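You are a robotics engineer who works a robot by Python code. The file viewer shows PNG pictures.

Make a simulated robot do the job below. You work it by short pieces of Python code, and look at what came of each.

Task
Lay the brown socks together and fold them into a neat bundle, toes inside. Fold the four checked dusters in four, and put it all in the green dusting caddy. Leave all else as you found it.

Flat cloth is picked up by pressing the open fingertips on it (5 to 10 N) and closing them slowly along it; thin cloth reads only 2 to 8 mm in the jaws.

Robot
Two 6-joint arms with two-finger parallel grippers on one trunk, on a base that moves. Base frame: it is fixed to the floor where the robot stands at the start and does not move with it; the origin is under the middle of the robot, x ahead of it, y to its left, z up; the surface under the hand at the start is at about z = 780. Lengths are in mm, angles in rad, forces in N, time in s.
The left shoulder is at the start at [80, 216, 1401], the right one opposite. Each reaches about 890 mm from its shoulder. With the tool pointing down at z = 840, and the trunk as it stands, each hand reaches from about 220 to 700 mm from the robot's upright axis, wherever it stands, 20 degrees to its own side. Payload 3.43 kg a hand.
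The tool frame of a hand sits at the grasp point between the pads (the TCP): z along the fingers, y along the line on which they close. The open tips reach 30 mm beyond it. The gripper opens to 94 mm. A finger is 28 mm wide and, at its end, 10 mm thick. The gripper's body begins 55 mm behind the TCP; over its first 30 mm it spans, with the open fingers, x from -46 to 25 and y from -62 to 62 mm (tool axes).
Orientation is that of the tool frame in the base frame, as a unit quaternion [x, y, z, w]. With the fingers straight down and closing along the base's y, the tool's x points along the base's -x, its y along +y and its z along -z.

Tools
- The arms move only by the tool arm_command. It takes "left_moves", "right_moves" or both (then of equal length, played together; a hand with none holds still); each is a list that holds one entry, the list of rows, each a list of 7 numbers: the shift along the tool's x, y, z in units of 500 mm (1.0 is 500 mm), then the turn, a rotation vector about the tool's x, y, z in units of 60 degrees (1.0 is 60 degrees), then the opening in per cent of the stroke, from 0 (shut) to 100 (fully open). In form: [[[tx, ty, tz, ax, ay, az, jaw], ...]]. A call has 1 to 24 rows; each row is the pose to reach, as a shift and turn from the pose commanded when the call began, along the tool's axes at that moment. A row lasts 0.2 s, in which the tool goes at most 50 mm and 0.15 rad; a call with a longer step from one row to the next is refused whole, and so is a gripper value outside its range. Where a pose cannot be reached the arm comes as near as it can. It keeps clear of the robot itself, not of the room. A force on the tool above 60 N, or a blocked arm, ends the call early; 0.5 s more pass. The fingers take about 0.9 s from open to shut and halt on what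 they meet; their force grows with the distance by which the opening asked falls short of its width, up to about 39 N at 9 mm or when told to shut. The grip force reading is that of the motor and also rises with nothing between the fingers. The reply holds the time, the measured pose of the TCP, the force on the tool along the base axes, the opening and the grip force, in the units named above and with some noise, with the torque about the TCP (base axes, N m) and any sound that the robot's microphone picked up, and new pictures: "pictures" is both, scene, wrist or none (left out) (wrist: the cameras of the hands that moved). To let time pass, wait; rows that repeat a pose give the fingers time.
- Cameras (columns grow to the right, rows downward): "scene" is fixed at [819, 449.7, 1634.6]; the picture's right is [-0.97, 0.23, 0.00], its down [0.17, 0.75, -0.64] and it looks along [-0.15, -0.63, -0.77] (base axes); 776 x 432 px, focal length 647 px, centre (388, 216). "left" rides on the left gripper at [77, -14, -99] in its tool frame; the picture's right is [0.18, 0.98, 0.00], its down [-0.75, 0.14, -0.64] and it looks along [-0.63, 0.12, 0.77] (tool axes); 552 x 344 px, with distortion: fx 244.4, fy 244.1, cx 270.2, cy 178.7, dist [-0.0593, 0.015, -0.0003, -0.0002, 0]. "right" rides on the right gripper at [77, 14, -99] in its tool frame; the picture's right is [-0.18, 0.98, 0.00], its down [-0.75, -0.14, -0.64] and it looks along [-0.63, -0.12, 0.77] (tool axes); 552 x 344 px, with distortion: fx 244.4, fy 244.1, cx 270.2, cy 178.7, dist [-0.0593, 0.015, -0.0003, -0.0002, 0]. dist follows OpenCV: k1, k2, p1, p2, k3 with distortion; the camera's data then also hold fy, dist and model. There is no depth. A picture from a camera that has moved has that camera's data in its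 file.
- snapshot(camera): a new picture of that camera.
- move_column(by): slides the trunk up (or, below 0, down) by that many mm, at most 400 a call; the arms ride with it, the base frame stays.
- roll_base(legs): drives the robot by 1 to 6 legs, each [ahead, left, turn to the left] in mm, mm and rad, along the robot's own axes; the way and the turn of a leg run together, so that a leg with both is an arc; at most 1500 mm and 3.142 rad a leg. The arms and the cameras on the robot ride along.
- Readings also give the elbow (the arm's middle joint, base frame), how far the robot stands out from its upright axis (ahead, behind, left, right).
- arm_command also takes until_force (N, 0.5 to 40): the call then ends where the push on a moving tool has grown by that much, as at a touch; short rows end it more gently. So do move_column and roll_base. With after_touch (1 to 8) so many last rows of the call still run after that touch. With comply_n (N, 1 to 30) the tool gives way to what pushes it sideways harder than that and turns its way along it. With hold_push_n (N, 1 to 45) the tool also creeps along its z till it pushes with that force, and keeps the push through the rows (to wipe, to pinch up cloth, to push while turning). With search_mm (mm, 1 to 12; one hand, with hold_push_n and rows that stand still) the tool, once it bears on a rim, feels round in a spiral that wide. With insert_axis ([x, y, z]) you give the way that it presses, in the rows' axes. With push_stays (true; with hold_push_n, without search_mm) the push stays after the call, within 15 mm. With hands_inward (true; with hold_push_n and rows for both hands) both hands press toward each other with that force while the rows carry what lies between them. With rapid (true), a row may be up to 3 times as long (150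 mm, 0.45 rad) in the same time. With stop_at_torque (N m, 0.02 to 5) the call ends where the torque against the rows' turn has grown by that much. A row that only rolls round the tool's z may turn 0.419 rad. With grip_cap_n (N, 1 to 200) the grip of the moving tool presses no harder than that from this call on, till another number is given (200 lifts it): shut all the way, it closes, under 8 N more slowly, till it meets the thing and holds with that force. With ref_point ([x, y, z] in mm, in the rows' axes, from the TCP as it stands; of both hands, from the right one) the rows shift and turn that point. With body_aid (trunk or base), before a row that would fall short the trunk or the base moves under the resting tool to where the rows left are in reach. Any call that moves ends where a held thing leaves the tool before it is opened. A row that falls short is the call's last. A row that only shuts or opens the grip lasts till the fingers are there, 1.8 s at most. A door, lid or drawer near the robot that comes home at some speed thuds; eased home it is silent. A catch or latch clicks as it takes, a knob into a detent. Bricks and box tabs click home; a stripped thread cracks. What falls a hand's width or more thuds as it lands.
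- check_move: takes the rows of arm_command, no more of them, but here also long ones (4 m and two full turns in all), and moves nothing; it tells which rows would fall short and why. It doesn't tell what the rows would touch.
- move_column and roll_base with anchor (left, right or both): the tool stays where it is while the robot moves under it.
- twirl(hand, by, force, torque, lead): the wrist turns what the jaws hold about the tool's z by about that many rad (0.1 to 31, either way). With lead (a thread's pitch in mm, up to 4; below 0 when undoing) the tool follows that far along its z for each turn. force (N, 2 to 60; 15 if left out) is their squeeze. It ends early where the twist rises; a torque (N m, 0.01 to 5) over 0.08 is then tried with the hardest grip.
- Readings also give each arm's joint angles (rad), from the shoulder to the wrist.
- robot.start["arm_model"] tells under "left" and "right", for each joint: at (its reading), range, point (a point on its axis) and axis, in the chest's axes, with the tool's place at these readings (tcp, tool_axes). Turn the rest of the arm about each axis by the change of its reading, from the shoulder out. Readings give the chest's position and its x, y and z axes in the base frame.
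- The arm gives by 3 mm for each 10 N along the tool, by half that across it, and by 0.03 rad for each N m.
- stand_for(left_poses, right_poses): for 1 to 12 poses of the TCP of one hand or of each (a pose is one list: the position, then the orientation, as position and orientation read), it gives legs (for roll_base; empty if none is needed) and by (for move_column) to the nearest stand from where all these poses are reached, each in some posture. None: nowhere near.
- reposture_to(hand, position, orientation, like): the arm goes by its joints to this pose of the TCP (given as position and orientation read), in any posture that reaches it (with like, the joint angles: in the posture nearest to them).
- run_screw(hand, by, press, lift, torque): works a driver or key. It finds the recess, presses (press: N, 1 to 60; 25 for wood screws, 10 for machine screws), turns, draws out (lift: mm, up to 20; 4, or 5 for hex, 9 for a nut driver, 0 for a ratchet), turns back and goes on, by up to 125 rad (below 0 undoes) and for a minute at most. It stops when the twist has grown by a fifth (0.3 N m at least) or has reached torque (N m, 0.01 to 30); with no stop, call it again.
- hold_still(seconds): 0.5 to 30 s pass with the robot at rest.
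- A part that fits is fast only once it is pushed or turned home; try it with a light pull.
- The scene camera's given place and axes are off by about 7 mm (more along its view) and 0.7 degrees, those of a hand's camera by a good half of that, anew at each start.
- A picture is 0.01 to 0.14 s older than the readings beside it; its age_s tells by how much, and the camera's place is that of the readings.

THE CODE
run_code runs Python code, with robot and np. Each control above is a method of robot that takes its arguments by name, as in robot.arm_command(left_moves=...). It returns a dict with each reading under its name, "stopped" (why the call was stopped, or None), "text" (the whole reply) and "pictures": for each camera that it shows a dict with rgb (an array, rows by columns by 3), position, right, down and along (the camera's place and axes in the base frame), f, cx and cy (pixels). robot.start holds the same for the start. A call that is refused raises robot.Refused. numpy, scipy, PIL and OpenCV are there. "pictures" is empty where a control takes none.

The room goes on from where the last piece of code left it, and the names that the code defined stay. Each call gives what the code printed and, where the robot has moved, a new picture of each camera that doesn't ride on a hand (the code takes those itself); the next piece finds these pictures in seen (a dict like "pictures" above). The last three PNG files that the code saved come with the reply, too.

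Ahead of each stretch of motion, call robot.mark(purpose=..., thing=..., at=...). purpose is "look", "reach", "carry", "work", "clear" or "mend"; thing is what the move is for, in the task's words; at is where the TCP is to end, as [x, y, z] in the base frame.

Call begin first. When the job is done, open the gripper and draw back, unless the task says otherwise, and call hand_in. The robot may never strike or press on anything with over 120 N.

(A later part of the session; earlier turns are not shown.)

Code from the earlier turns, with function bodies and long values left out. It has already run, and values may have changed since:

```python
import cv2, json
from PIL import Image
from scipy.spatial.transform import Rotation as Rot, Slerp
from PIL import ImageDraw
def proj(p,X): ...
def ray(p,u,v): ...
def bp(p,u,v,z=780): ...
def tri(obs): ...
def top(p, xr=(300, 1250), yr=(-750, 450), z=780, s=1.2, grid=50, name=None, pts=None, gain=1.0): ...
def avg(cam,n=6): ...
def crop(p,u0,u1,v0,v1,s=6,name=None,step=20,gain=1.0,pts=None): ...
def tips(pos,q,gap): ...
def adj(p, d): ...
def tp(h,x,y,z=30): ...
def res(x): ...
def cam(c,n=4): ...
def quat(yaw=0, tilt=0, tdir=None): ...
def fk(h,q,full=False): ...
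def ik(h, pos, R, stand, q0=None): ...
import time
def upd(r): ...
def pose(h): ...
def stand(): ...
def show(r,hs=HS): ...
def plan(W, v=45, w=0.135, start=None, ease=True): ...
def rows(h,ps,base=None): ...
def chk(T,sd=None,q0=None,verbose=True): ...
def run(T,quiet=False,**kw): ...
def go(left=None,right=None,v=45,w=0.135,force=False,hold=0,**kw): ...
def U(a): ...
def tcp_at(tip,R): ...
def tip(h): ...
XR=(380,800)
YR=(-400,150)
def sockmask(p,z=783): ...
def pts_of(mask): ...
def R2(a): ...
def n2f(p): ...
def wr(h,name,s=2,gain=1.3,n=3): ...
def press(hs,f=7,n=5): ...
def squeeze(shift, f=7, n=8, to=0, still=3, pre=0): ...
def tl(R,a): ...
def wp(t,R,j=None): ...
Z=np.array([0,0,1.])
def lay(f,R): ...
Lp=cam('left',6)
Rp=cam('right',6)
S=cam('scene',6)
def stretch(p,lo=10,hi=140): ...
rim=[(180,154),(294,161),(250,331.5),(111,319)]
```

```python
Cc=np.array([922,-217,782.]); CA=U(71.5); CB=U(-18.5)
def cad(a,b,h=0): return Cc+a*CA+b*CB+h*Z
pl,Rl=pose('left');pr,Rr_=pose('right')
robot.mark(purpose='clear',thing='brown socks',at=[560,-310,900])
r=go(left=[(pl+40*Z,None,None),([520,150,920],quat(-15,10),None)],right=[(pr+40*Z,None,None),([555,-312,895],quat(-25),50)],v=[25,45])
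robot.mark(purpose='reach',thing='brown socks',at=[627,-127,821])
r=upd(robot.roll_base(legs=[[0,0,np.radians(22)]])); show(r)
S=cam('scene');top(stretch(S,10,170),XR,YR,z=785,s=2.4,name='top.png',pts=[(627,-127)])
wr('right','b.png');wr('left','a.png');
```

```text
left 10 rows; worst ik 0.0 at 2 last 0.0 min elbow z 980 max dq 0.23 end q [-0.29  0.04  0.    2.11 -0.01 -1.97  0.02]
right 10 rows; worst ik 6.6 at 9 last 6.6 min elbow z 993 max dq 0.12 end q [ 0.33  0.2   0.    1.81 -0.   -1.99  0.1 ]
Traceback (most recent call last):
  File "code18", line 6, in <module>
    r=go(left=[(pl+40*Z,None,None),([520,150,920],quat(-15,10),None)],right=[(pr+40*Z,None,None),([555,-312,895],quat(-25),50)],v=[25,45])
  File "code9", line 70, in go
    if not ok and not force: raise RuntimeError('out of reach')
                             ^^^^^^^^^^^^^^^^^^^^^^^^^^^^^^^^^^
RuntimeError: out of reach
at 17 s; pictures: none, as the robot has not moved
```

```python
robot.mark(purpose='clear',thing='brown socks',at=[555,-312,890])
r=go(left=[(pl+40*Z,None,None),([520,150,920],quat(-15,14),None)],right=[(pr+40*Z,None,None),([555,-312,890],quat(-25,5),50)],v=[25,45])
robot.mark(purpose='reach',thing='brown socks',at=[627,-127,821])
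r=upd(robot.roll_base(legs=[[0,0,float(np.radians(22))]])); show(r)
S=cam('scene');top(stretch(S,10,170),XR,YR,z=785,s=2.4,name='top.png',pts=[(627,-127)])
wr('right','b.png');wr('left','a.png');
```

```text
left 10 rows; worst ik 0.0 at 8 last 0.0 min elbow z 979 max dq 0.24 end q [-0.29 -0.    0.    2.14 -0.01 -1.9   0.03]
right 10 rows; worst ik 0.0 at 3 last 0.0 min elbow z 990 max dq 0.12 end q [ 0.33  0.17  0.    1.85 -0.01 -1.93  0.1 ]
t 19.5 stopped: None chest [  83.7   39.3   -0.1 1340.8]
  left [519.4, 149.5, 919.0] F [0.6, -0.9, -0.4] gap 47.9 gf 0.1 q [-0.297, -0.009, 0.0, 2.15, -0.021, -1.895, 0.03] el [196.0, 245.0, 978.0]
  right [555.9, -312.1, 888.4] F [-0.8, 0.3, 0.4] gap 48.6 gf 0.0 q [0.325, 0.162, 0.0, 1.855, -0.014, -1.929, 0.105] el [253.0, -207.0, 989.0]
  | left joints allow a turn about the tool's z of: [2.967, -2.967] | right joints allow a turn about the tool's z of: [2.793, -2.967]
t 21.2 stopped: None chest [  83.7   38.7   22.1 1340.8]
  left [446.2, 305.1, 919.1] F [0.5, -1.1, -1.5] gap 47.9 gf 0.1 q [-0.298, -0.007, 0.0, 2.147, -0.021, -1.895, 0.03] el [111.0, 272.0, 978.0]
  right [653.1, -108.7, 888.3] F [-1.3, 0.1, 0.7] gap 48.6 gf 0.1 q [0.325, 0.161, 0.0, 1.857, -0.014, -1.929, 0.103] el [333.0, -125.0, 989.0]
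at 21 s; pictures: scene, top.png, b.png, a.png
```

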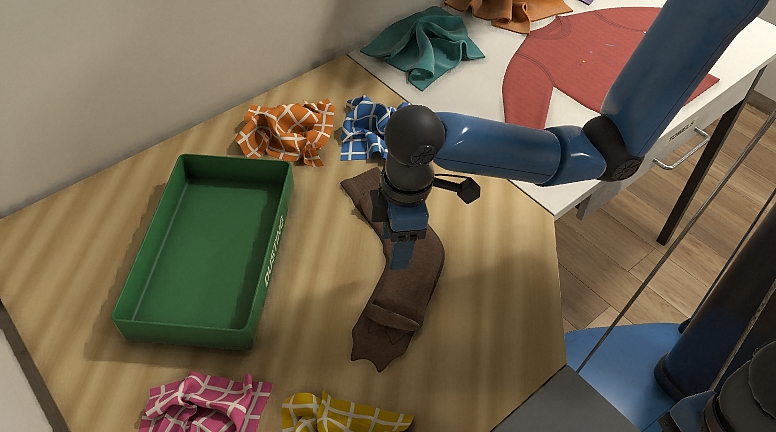

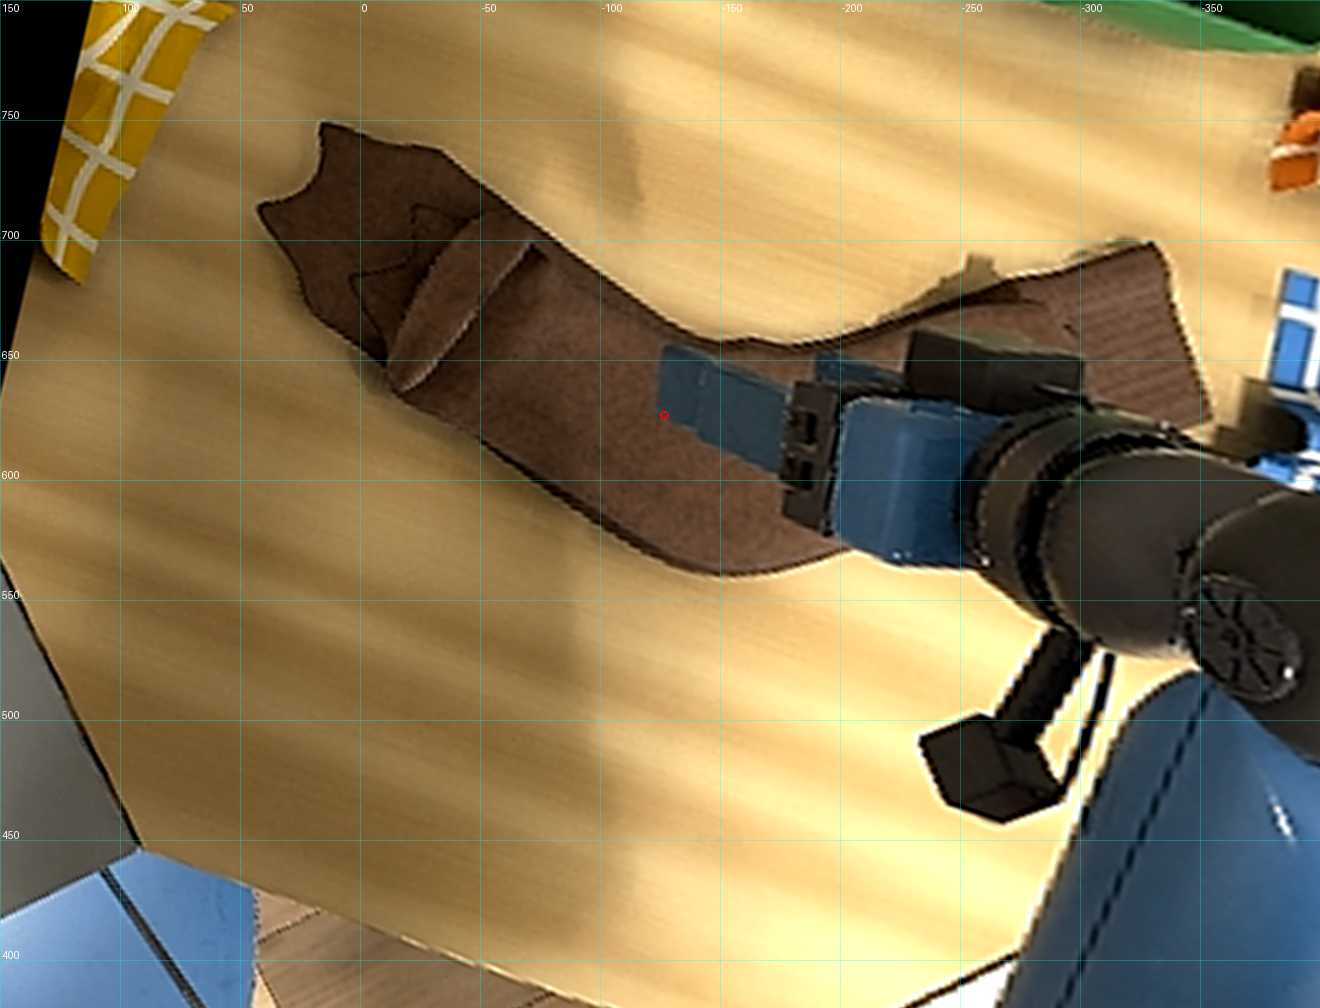

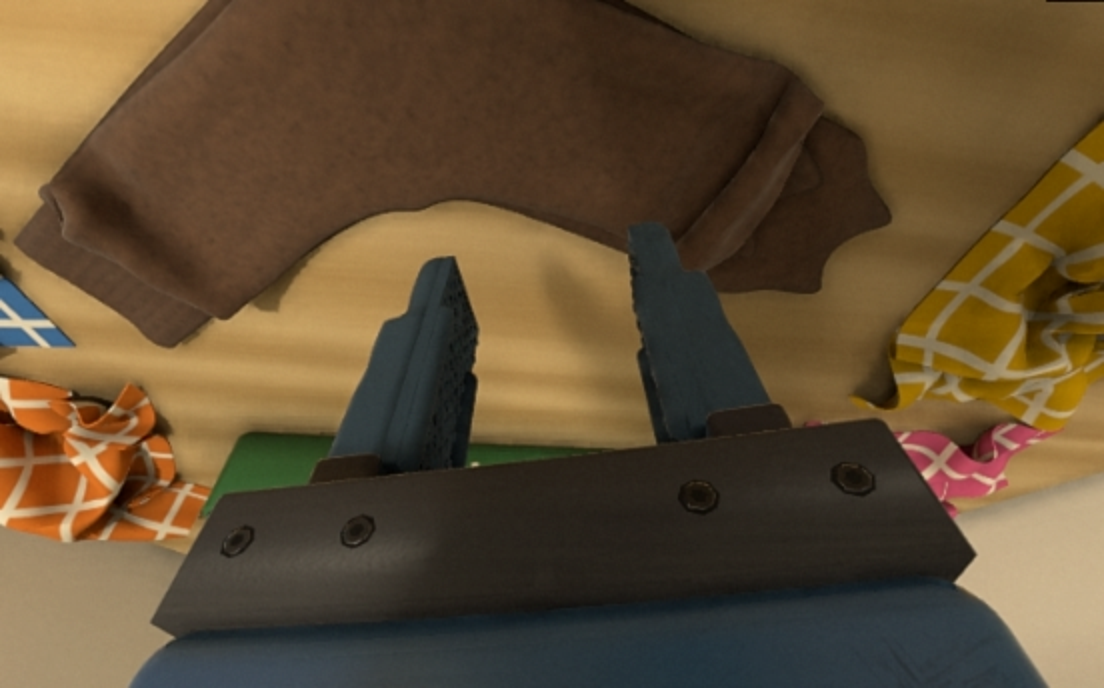

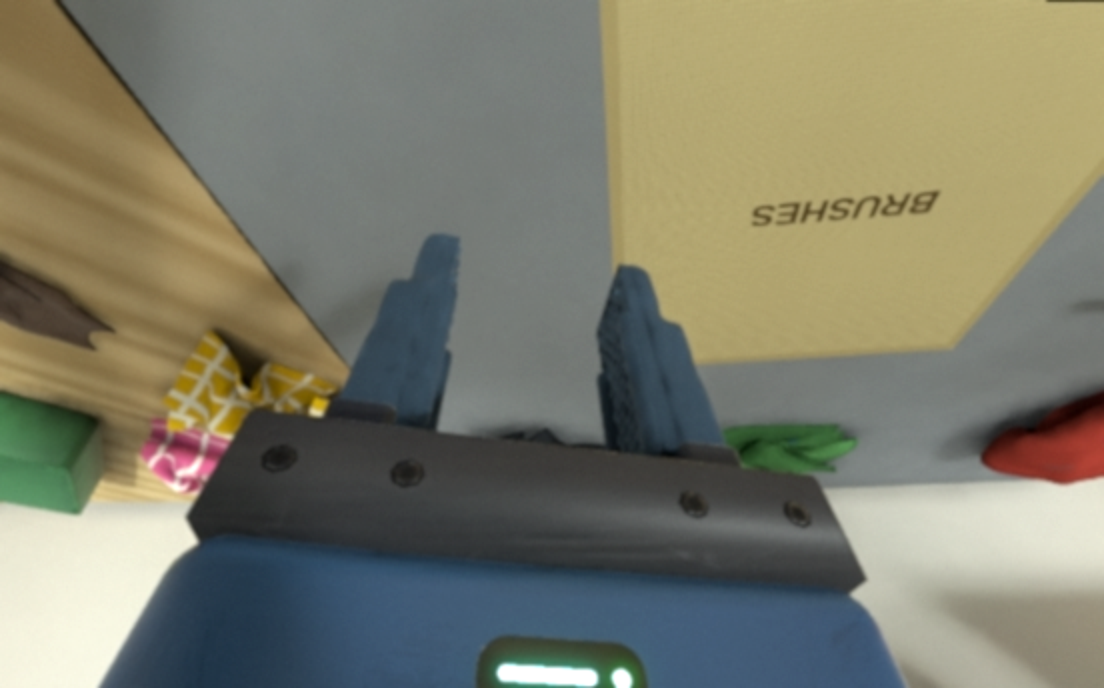

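```python
robot.mark(purpose='reach',thing='brown socks',at=[626,-130,820])
r=go(right=[([626,-130,840],quat(-11),54),([626,-130,820],quat(-11),54)],v=[35,15])
robot.mark(purpose='work',thing='brown socks',at=[626,-130,814])
r=squeeze({'right':np.zeros(3)},f=8,n=9,pre=5,still=5)
wr('right','b.png');
```

```text
right 5 rows; worst ik 0.0 at 3 last 0.0 min elbow z 984 max dq 0.05 end q [ 0.38  0.09  0.    1.72 -0.   -1.82  0.19]
t 22.6 stopped: None chest [  83.6   39.6   22.1 1340.8]
  right [625.6, -129.2, 820.4] F [-1.0, 0.4, 1.8] gap 53.4 gf 0.0 q [0.382, 0.091, 0.0, 1.73, 0.0, -1.817, 0.194] el [308.0, -130.0, 983.0]
  | right joints allow a turn about the tool's z of: [2.793, -3.142]
t 31.8 stopped: None chest [  82.8   39.8   22.1 1340.8]
  right [626.1, -129.0, 814.3] F [-0.9, -0.8, 8.2] gap 7.8 gf 10.4 q [0.382, 0.089, 0.0, 1.71, 0.0, -1.794, 0.194] el [308.0, -130.0, 983.0]
  | right joints allow a turn about the tool's z of: [2.793, -3.142]
at 32 s; pictures: scene, b.png
```

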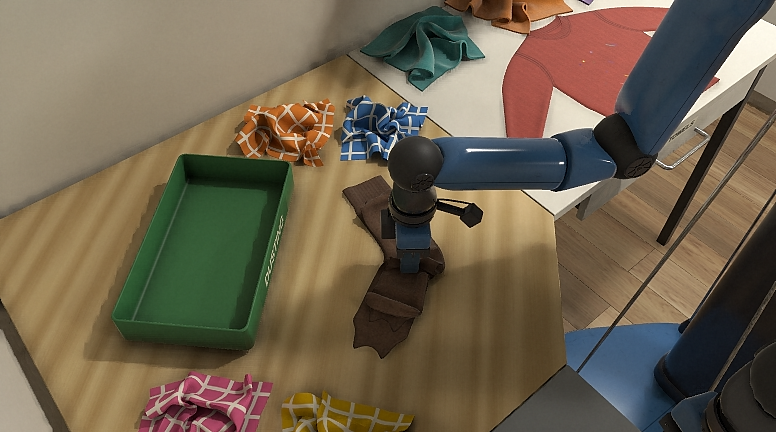

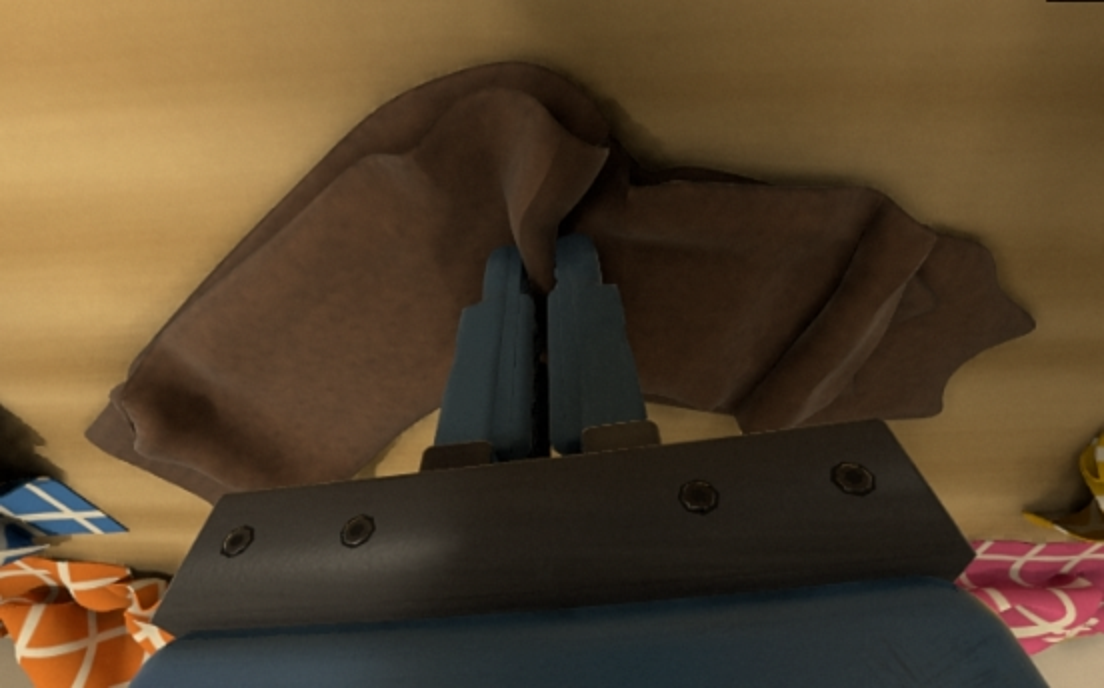

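```python
robot.mark(purpose='work',thing='brown socks',at=[690,-150,1040])
t0=tip('right')
r=go(right=[wp(t0+[3,0,40],quat(-11)),wp(t0+[25,-5,130],quat(-11,8)),wp(t0+[70,-20,232],quat(-11,16))],v=[20,35,35])
wr('right','b.png');S=cam('scene');crop(stretch(S,10,170),260,480,100,340,s=4,name='a.png',step=0);wr('left','c.png');
```

```text
right 9 rows; worst ik 35.2 at 8 last 35.2 min elbow z 984 max dq 0.08 end q [ 0.4   0.28  0.    2.14 -0.06 -1.99  0.14]
Traceback (most recent call last):
  File "code21", line 4, in <module>
    r=go(right=[wp(t0+[3,0,40],quat(-11)),wp(t0+[25,-5,130],quat(-11,8)),wp(t0+[70,-20,232],quat(-11,16))],v=[20,35,35])
  File "code9", line 70, in go
    if not ok and not force: raise RuntimeError('out of reach')
                             ^^^^^^^^^^^^^^^^^^^^^^^^^^^^^^^^^^
RuntimeError: out of reach
at 32 s; pictures: none, as the robot has not moved
```

```python
def lean(R,deg,az):
    a=np.radians(az); return Rot.from_rotvec(np.radians(deg)*np.array([np.sin(a),-np.cos(a),0]))*R
def oc(f,s=12,yaw=71.5): return lean(lean(quat(yaw),s,yaw+180),f,yaw-90)
q=None
for a,b,h,f in [(-95,-30,280,28),(-95,-35,200,22),(-95,20,150,28),(-95,80,100,40),(-95,25,65,33),(-95,-30,25,32)]:
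    e,q,el=ik('right',*wp(cad(a,b,h),oc(f))[:2],stand(),q if q is not None else [0.2,0.8,0,1.2,0,-1.5,-1.5]); print((a,b,h,f),round(e,1),q,el.round())
robot.mark(purpose='work',thing='brown socks',at=[700,-160,1040])
t0=tip('right')
r=go(right=[wp(t0+[3,0,40],quat(-11)),wp(t0+[30,-8,130],quat(-11,14)),wp(t0+[90,-30,228],quat(-11,27))],v=[20,35,35])
wr('right','b.png');S=cam('scene');crop(stretch(S,10,170),260,480,100,340,s=4,name='a.png',step=0);wr('left','c.png');
```

```text
(-95, -30, 280, 28) 0.0 [ 0.55  0.74  0.    1.49 -0.29 -1.77 -1.48] [ 507. -173. 1099.]
(-95, -35, 200, 22) 0.0 [ 0.55  0.7   0.    1.33 -0.27 -1.68 -1.45] [ 496. -173. 1087.]
(-95, 20, 150, 28) 0.0 [ 0.56  0.76  0.    1.02 -0.29 -1.34 -1.37] [ 511. -178. 1104.]
(-95, 80, 100, 40) 0.0 [ 0.56  0.9   0.    0.5  -0.43 -0.79 -1.14] [ 541. -185. 1146.]
(-95, 25, 65, 33) 0.0 [ 0.56  0.72  0.    0.79 -0.35 -1.   -1.24] [ 502. -176. 1094.]
(-95, -30, 25, 32) 0.0 [ 0.54  0.53  0.    1.01 -0.34 -1.05 -1.25] [ 451. -164. 1047.]
right 9 rows; worst ik 0.0 at 6 last 0.0 min elbow z 984 max dq 0.1 end q [ 0.41  0.29  0.    2.14 -0.08 -1.97  0.12]
t 34.2 stopped: None chest [  83.6   39.6   22.1 1340.8]
  right [704.1, -157.3, 1036.3] F [-1.0, 1.7, 0.9] gap 7.5 gf 8.7 q [0.41, 0.29, 0.0, 2.136, -0.082, -1.965, 0.119] el [377.0, -134.0, 1004.0]
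  | right joints allow a turn about the tool's z of: [2.793, -2.967]
at 36 s; pictures: scene, b.png, a.png, c.png
```

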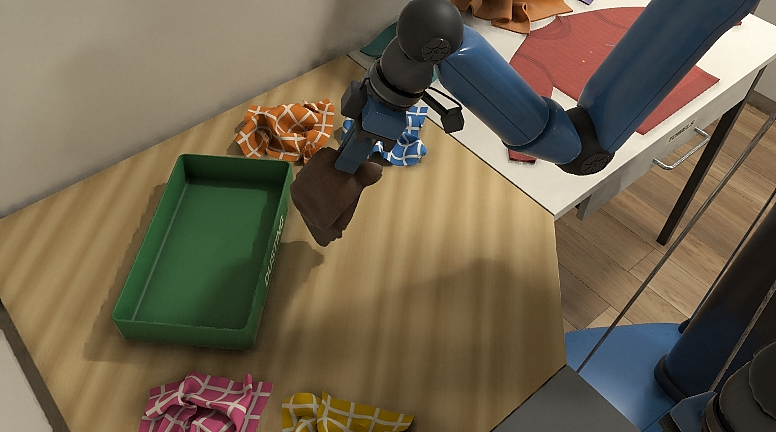

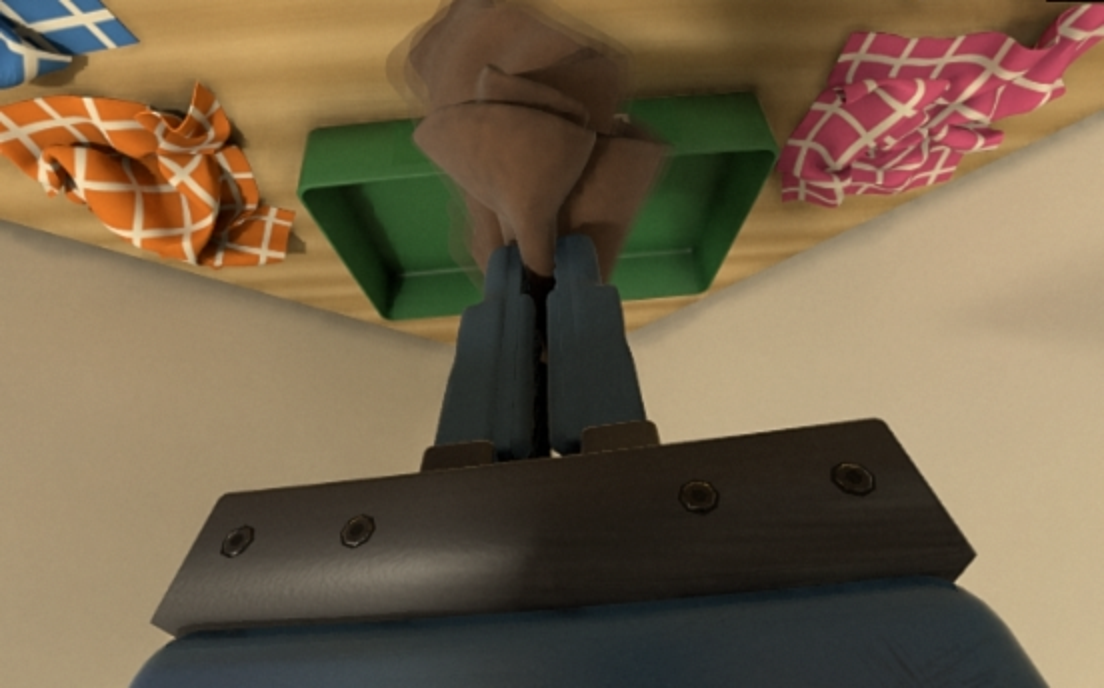

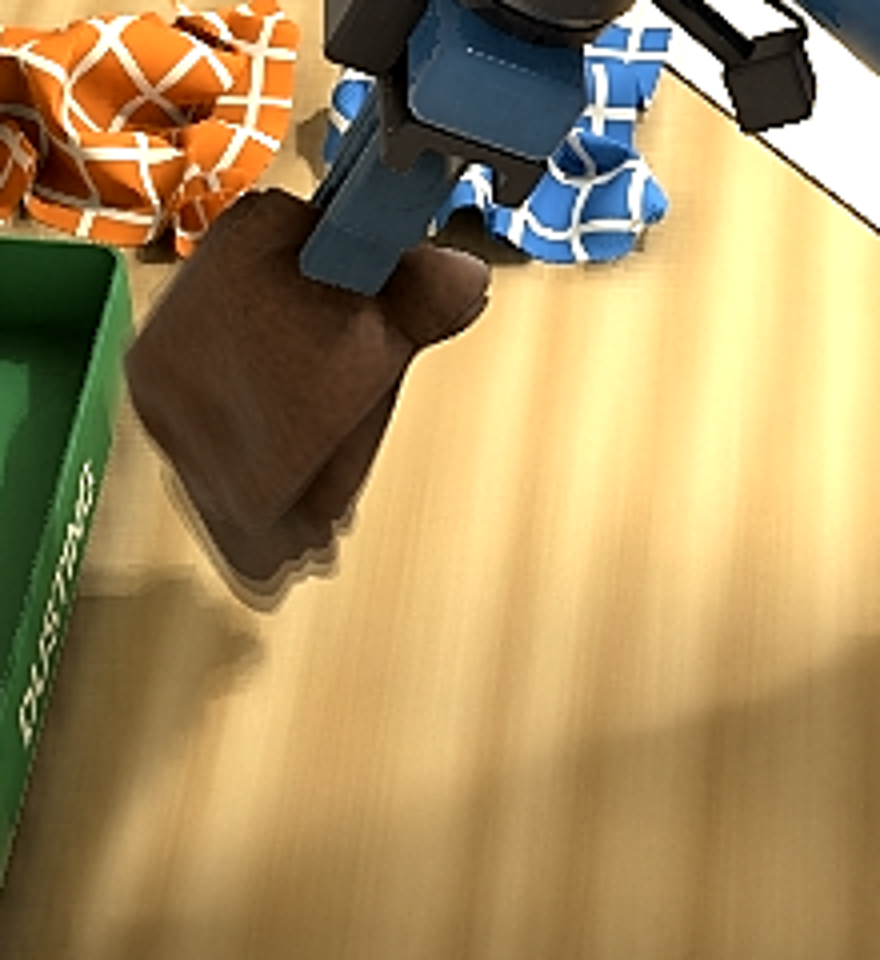

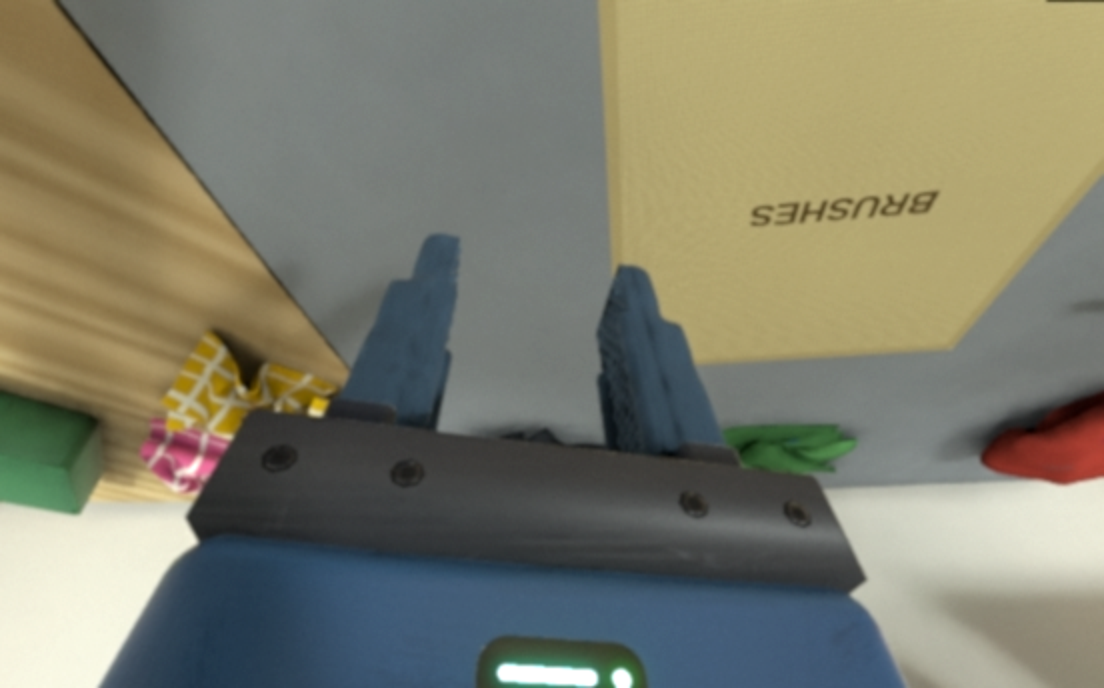

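```python
robot.mark(purpose='carry',thing='brown socks',at=list(map(float,tcp_at(cad(-95,-30,285),oc(28,15)))))
t0=tip('right')
r=go(right=[wp(t0+[35,-40,55],lean(quat(25),24,-25)),wp(cad(-95,-30,285),oc(28,15))],v=25,w=0.12,hold=3)
```

```text
right 17 rows; worst ik 23.3 at 4 last 0.0 min elbow z 1007 max dq 0.13 end q [ 0.52  0.75  0.    1.48 -0.35 -1.78 -1.47]
Traceback (most recent call last):
  File "code23", line 4, in <module>
    r=go(right=[wp(t0+[35,-40,55],lean(quat(25),24,-25)),wp(cad(-95,-30,285),oc(28,15))],v=25,w=0.12,hold=3)
  File "code9", line 70, in go
    if not ok and not force: raise RuntimeError('out of reach')
                             ^^^^^^^^^^^^^^^^^^^^^^^^^^^^^^^^^^
RuntimeError: out of reach
at 36 s; pictures: none, as the robot has not moved
```

```python
Rp=wr('right','b.png',n=1);S=cam('scene',1);crop(stretch(S,10,170),120,360,40,280,s=4,name='a.png',step=20);Lp=cam('left',2);crop(stretch(Lp,10,200),0,160,150,344,s=5,name='c.png',step=20)
```

```text
at 36 s; pictures: b.png, a.png, c.png
```

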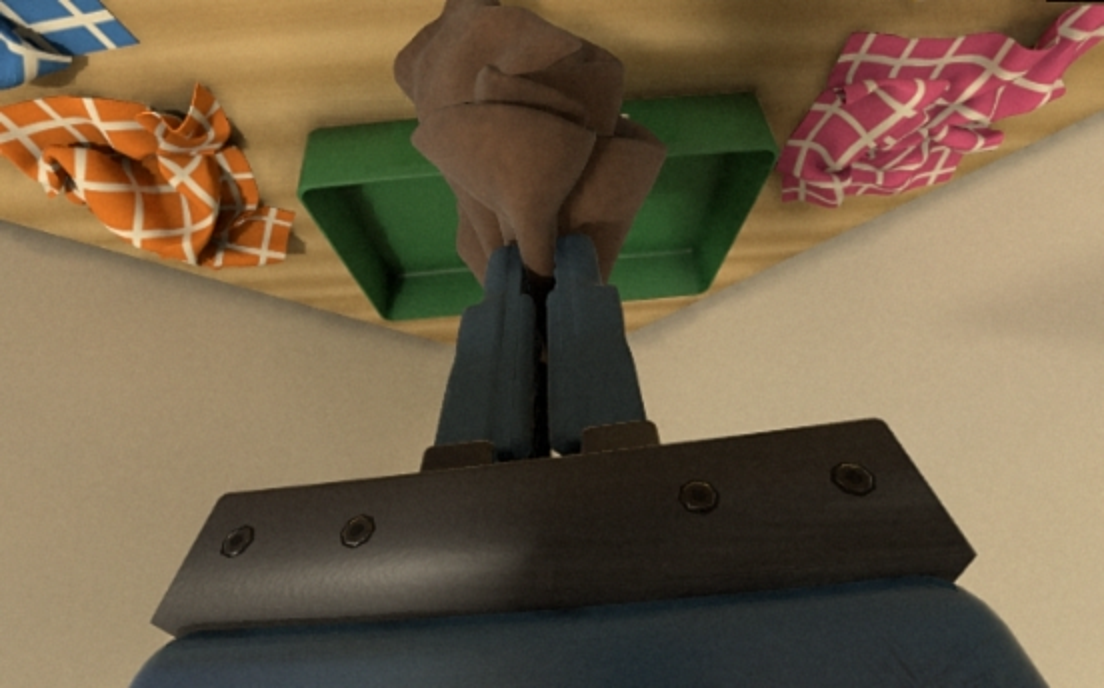

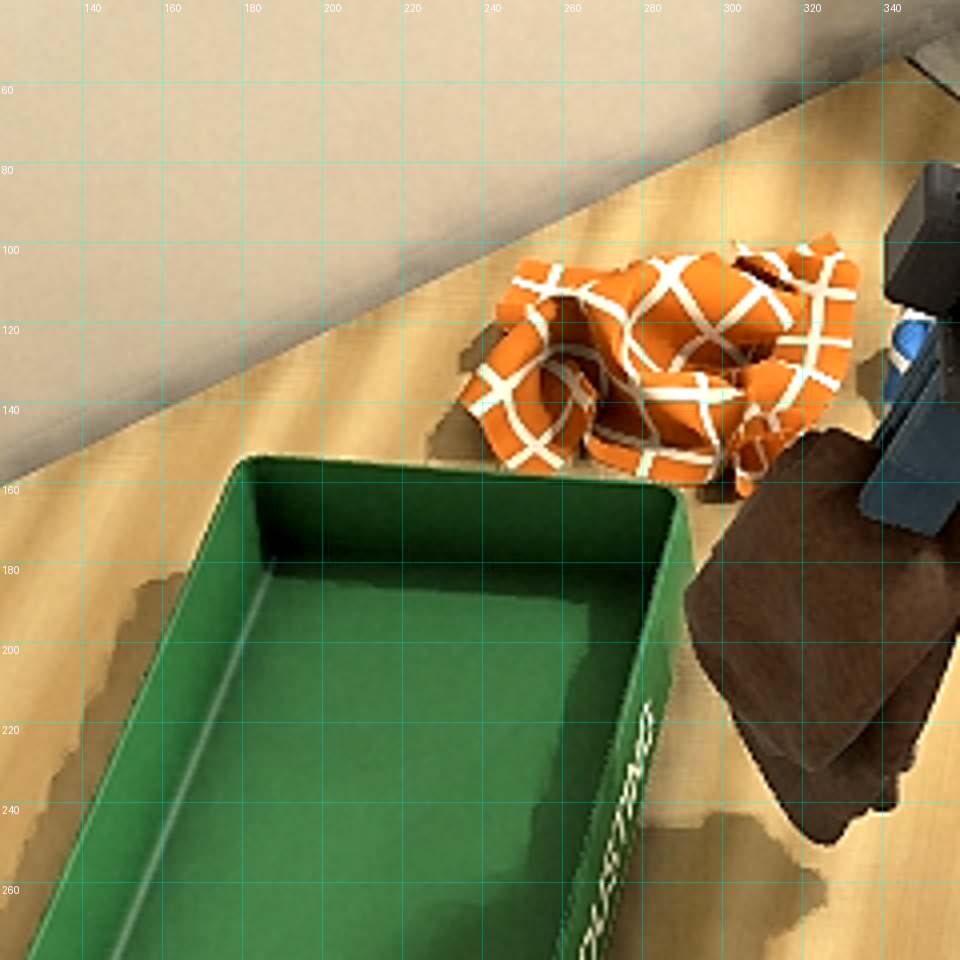

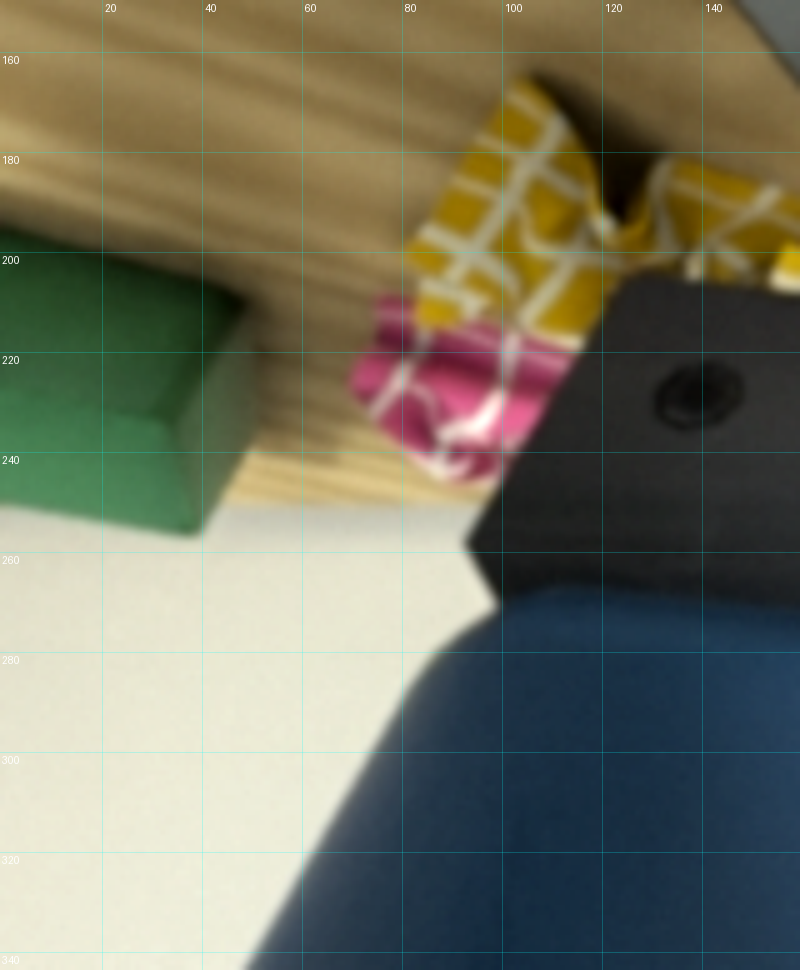

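```python
t0=tip('right')
r=go(right=[wp(t0+[45,-45,55],lean(quat(25),35,-20)),wp(cad(-95,-30,285),oc(28,15))],v=25,w=0.12,hold=3)
time.sleep(1.5)
Rp=wr('right','b.png',n=1);S=cam('scene',1);crop(stretch(S,10,170),100,340,0,280,s=4,name='a.png',step=20)
```

```text
right 17 rows; worst ik 0.0 at 0 last 0.0 min elbow z 1006 max dq 0.13 end q [ 0.52  0.75  0.    1.48 -0.35 -1.78 -1.47]
t 39.9 stopped: None chest [  83.6   39.6   22.1 1340.8]
  right [852.5, -285.8, 1092.1] F [-1.3, 1.8, -1.0] gap 7.5 gf 8.0 q [0.524, 0.75, 0.0, 1.482, -0.351, -1.782, -1.471] el [510.0, -168.0, 1101.0]
  | right joints allow a turn about the tool's z of: [4.363, -1.396]
at 41 s; pictures: scene, b.png, a.png
```

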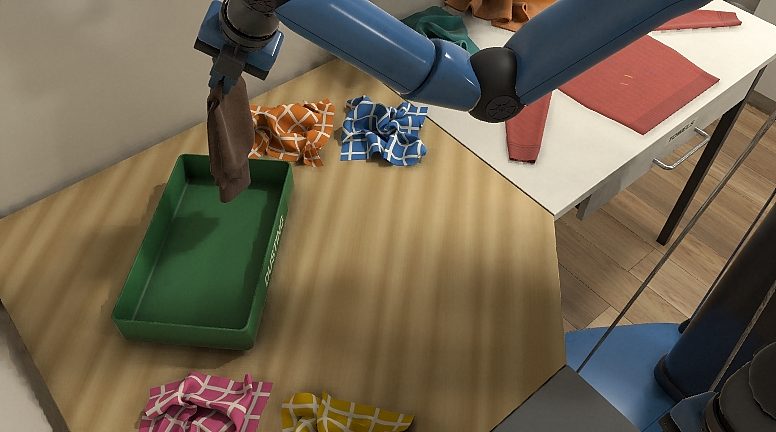

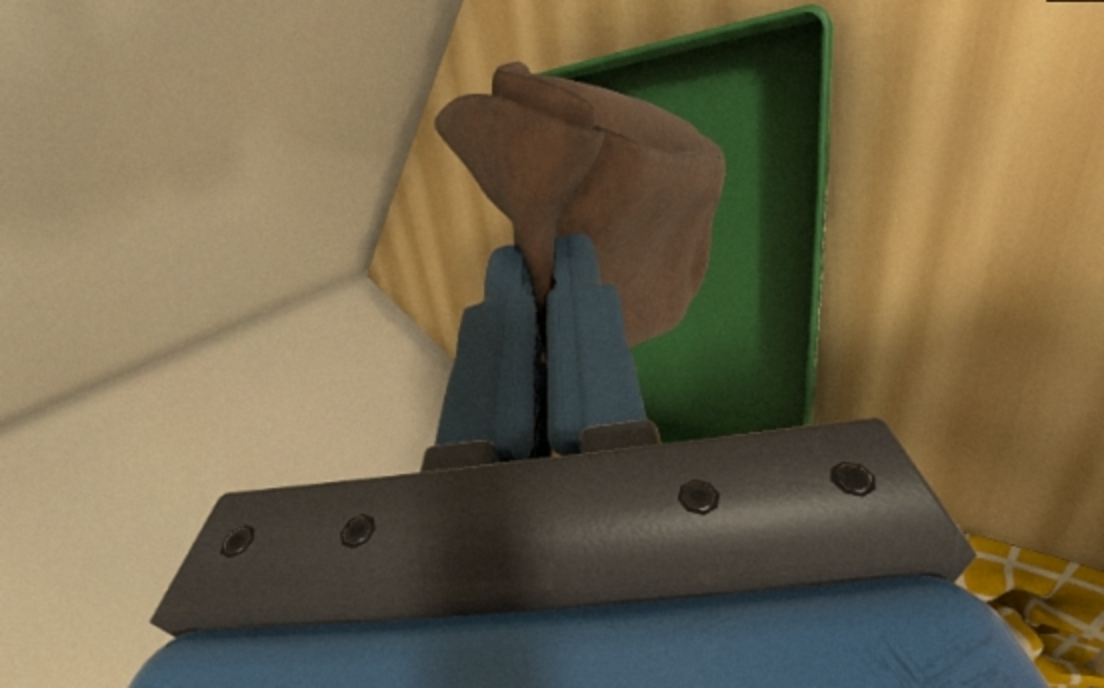

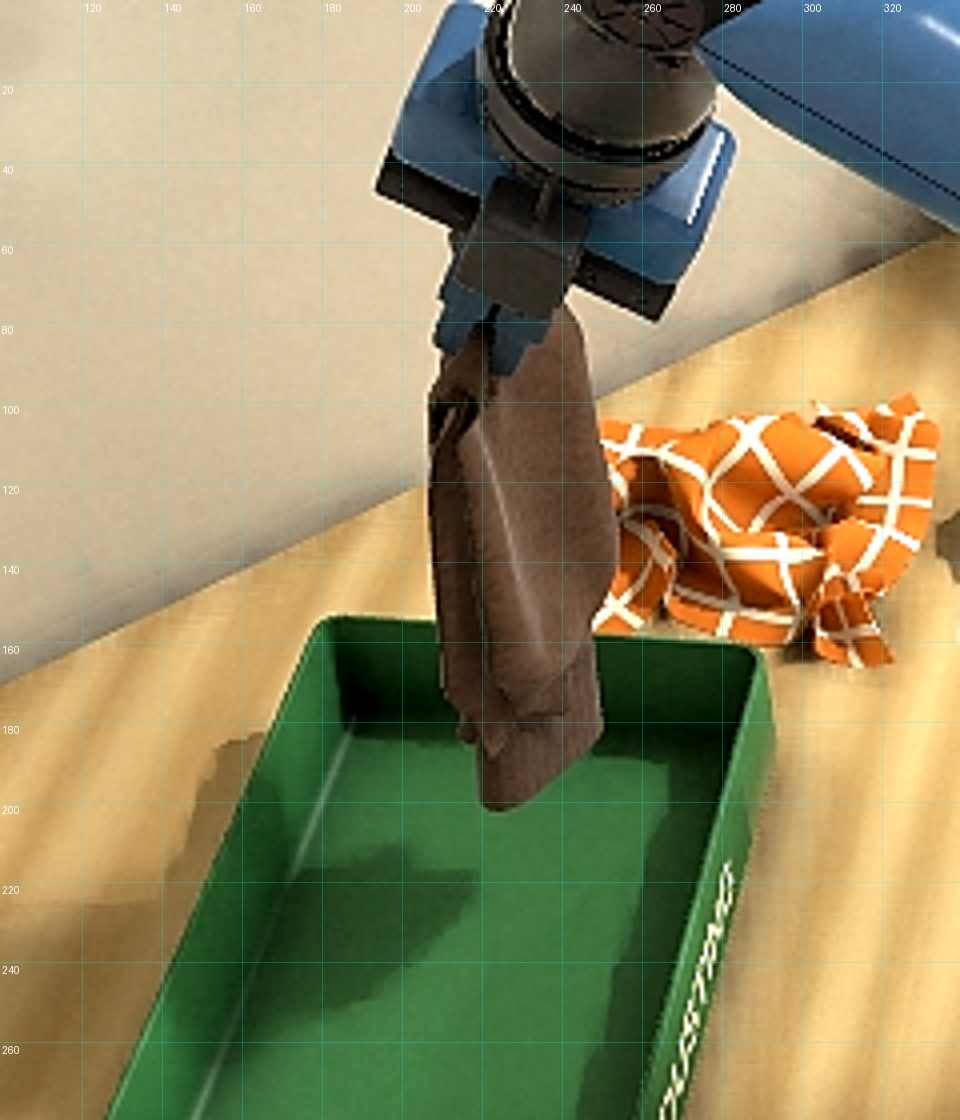

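```python
S=cam('scene',6);crop(stretch(S,10,150),190,270,70,215,s=8,name='a.png',step=20)
def tocad(X): d=X-Cc; return np.array([d@CA,d@CB,d[2]])
def onplane(p,u,v,P0,n): d=ray(p,u,v); return p['position']+d*((P0-p['position'])@n)/(d@n)
print(tocad(tip('right')))
for uv in [(223,202),(249,182),(222,188),(214,184),(226,177)]:
    print(uv,[tocad(onplane(S,*uv,cad(a,0),CA)).round().tolist() for a in(-50,-70,-95,-120,-140)])
```

```text
[-94.99 -30.45 284.5 ]
(223, 202) [[-50.0, -10.0, 77.0], [-70.0, -1.0, 53.0], [-95.0, 11.0, 24.0], [-120.0, 23.0, -6.0], [-140.0, 32.0, -30.0]]
(249, 182) [[-50.0, -59.0, 129.0], [-70.0, -51.0, 107.0], [-95.0, -42.0, 79.0], [-120.0, -32.0, 51.0], [-140.0, -24.0, 29.0]]
(222, 188) [[-50.0, -14.0, 111.0], [-70.0, -5.0, 88.0], [-95.0, 6.0, 59.0], [-120.0, 18.0, 31.0], [-140.0, 27.0, 8.0]]
(214, 184) [[-50.0, -3.0, 118.0], [-70.0, 6.0, 96.0], [-95.0, 18.0, 68.0], [-120.0, 30.0, 39.0], [-140.0, 40.0, 17.0]]
(226, 177) [[-50.0, -25.0, 136.0], [-70.0, -16.0, 114.0], [-95.0, -5.0, 87.0], [-120.0, 6.0, 59.0], [-140.0, 15.0, 37.0]]
at 41 s; pictures: a.png
```

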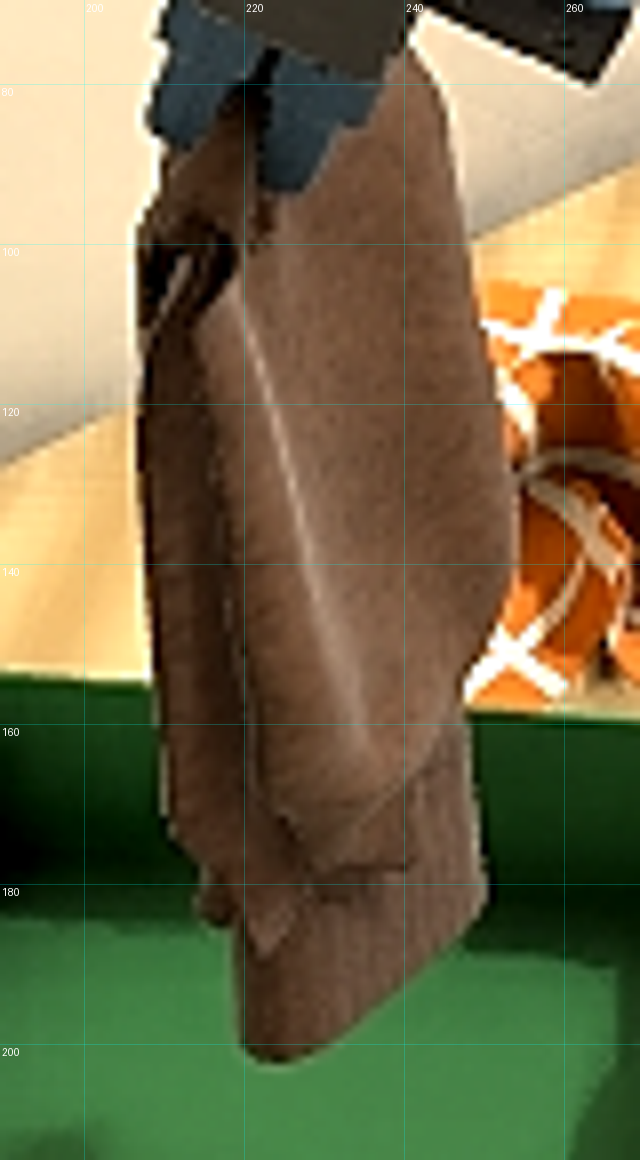

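```python
RIM=np.array([cad(a,b,h) for h in(20,40,62) for a,b in [(x,y) for x in np.linspace(-163,163,66) for y in(-95,95)]+[(x,y) for y in np.linspace(-95,95,39) for x in(-163,163)]])
def boxes(h,j):
    sy=-14 if h=='left' else 14
    return {'fing':([-14,-j/2-16,-40],[14,j/2+16,30]),'carr':([-18,-j/2-26,-58],[22,j/2+26,-38]),'body':([-46,-62,-125],[27,62,-55]),'cam':([55,sy-22,-128],[105,sy+22,-82]),'wrist':([-50,-50,-255],[50,50,-125])}
def clear(h,T,pts=RIM):
    best=(1e9,)
    for i,(p,R,j) in enumerate(T):
        X=R.inv().apply(pts-p)
        for k,(lo,hi) in boxes(h,j).items():
            d=np.maximum(np.array(lo)-X,X-np.array(hi)); dd=np.where((d>0).any(1),np.linalg.norm(np.maximum(d,0),axis=1),d.max(1)).min()
            if dd<best[0]: best=(round(float(dd),1),k,i)
    return best
def lowest(h,T):
    best=(1e9,)
    for i,(p,R,j) in enumerate(T):
        for k,(lo,hi) in boxes(h,j).items():
            if k=='fing': continue
            c=np.array([[x,y,z] for x in(lo[0],hi[0]) for y in(lo[1],hi[1]) for z in(lo[2],hi[2])]); zz=(R.apply(c)+p)[:,2].min()
            if zz<best[0]: best=(round(float(zz),1),k,i)
    return best
for f in(25,30,35): print(f,clear('right',[wp(cad(-100,-7,28),oc(f,15),20)]))
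W=[wp(cad(-100,-40,226),oc(24,15)),wp(cad(-100,-12,192),oc(24,15)),wp(cad(-100,40,148),oc(30,15)),wp(cad(-100,78,108),oc(39,15))]
print(clear('right',plan({'right':W})['right']))
robot.mark(purpose='work',thing='brown socks',at=list(map(float,W[-1][0])))
r=go(right=W,v=18,w=0.1)
Rp=wr('right','b.png',n=1);S=cam('scene',3);crop(stretch(S,10,150),130,320,90,260,s=6,name='a.png',step=20)
```

```text
25 (4.1, 'body', 0)
30 (-2.1, 'body', 0)
35 (-6.0, 'body', 0)
(42.8, 'fing', 6)
right 14 rows; worst ik 0.0 at 12 last 0.0 min elbow z 1085 max dq 0.13 end q [ 0.55  0.91  0.    0.52 -0.49 -0.85 -1.11]
t 43.9 stopped: None chest [  83.5   39.5   22.1 1340.8]
  right [948.9, -323.8, 912.6] F [-2.1, 1.2, 0.9] gap 7.5 gf 8.0 q [0.553, 0.904, 0.0, 0.534, -0.48, -0.853, -1.121] el [542.0, -182.0, 1146.0]
  | right joints allow a turn about the tool's z of: [4.014, -1.745]
at 44 s; pictures: scene, b.png, a.png
```

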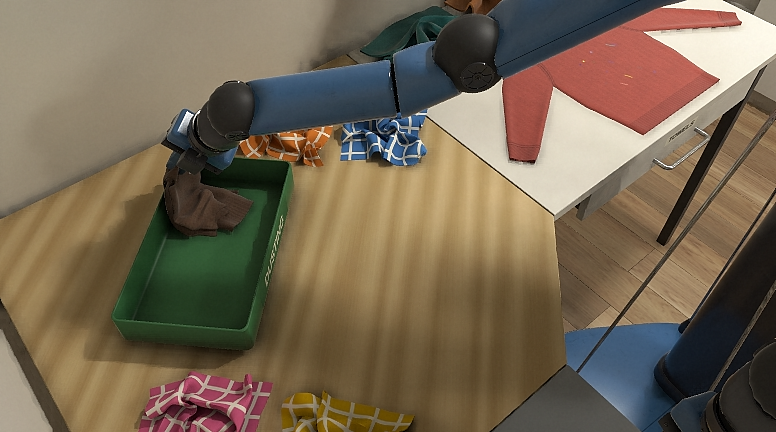

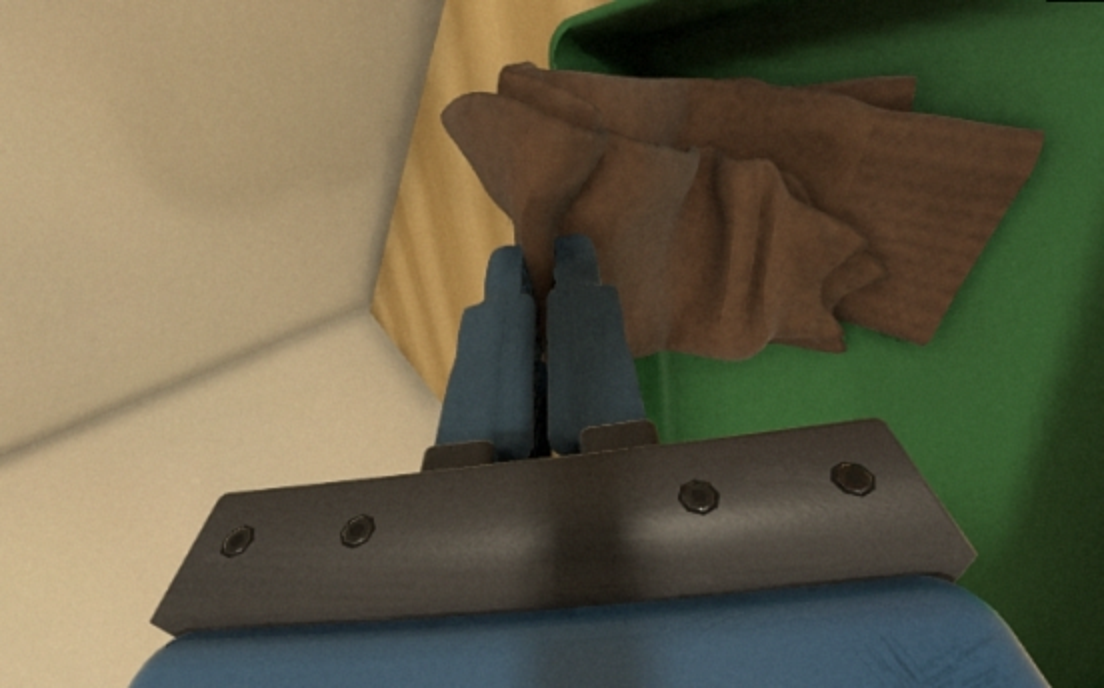

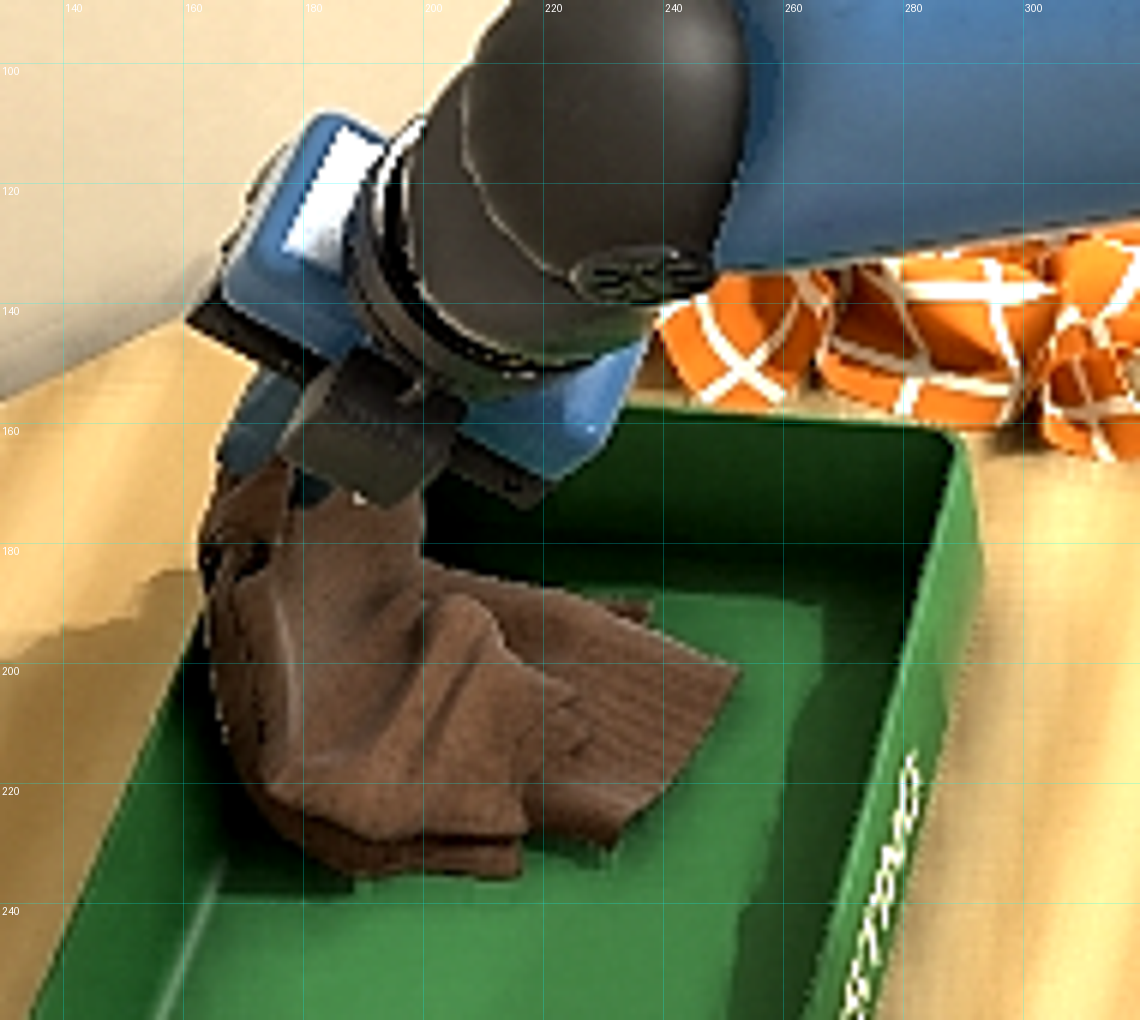

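```python
def ctop(p,h=5,ar=(-180,180),br=(-110,110),s=4,name=None,pts=None,grid=20):
    A,B=np.meshgrid(np.arange(ar[1],ar[0],-1/s),np.arange(br[1],br[0],-1/s))
    X=Cc+A[...,None]*CA+B[...,None]*CB+h*Z; uv=proj(p,X).astype(np.float32)
    I=Image.fromarray(cv2.remap(p['rgb'],uv[...,0],uv[...,1],cv2.INTER_CUBIC)); d=ImageDraw.Draw(I,'RGBA')
    for a in range(ar[0],ar[1],grid): c=(ar[1]-a)*s; d.line([(c,0),(c,I.height)],fill=(0,255,255,50)); d.text((c+2,2),str(a),fill='white')
    for b in range(br[0]+10,br[1],grid): c=(br[1]-b)*s; d.line([(0,c),(I.width,c)],fill=(0,255,255,50)); d.text((2,c+2),str(b),fill='white')
    for q in pts or []: c=(ar[1]-q[0])*s;r=(br[1]-q[1])*s; d.ellipse([c-4,r-4,c+4,r+4],outline='red',width=2)
    if name:I.save(name)
    return I
ctop(stretch(S,10,150),6,ar=(-180,40),name='a.png');ctop(stretch(Rp,10,150),6,ar=(-180,40),name='b.png')
for nm,us,ur in [('cuff1',(253,201),(521,65)),('cuff2',(232,231),(466,172)),('horn_lo',(217,236),(423,175)),('horn_lo2',(228,213),(444,137)),('cuffT',(238,190),(458,38))]:
    X,e=tri([(S,*us),(Rp,*ur)]);print(nm,tocad(X).round(),np.round(e,1))
```

```text
cuff1 [-120.  -29.    2.] [2.2 2.2]
cuff2 [-49. -11.   5.] [1.1 1.1]
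horn_lo [-40.  15.   0.] [3.5 3.5]
horn_lo2 [-78.   3.  16.] [2.6 2.6]
cuffT [-140.    2.    6.] [2.9 2.9]
at 44 s; pictures: a.png, b.png
```

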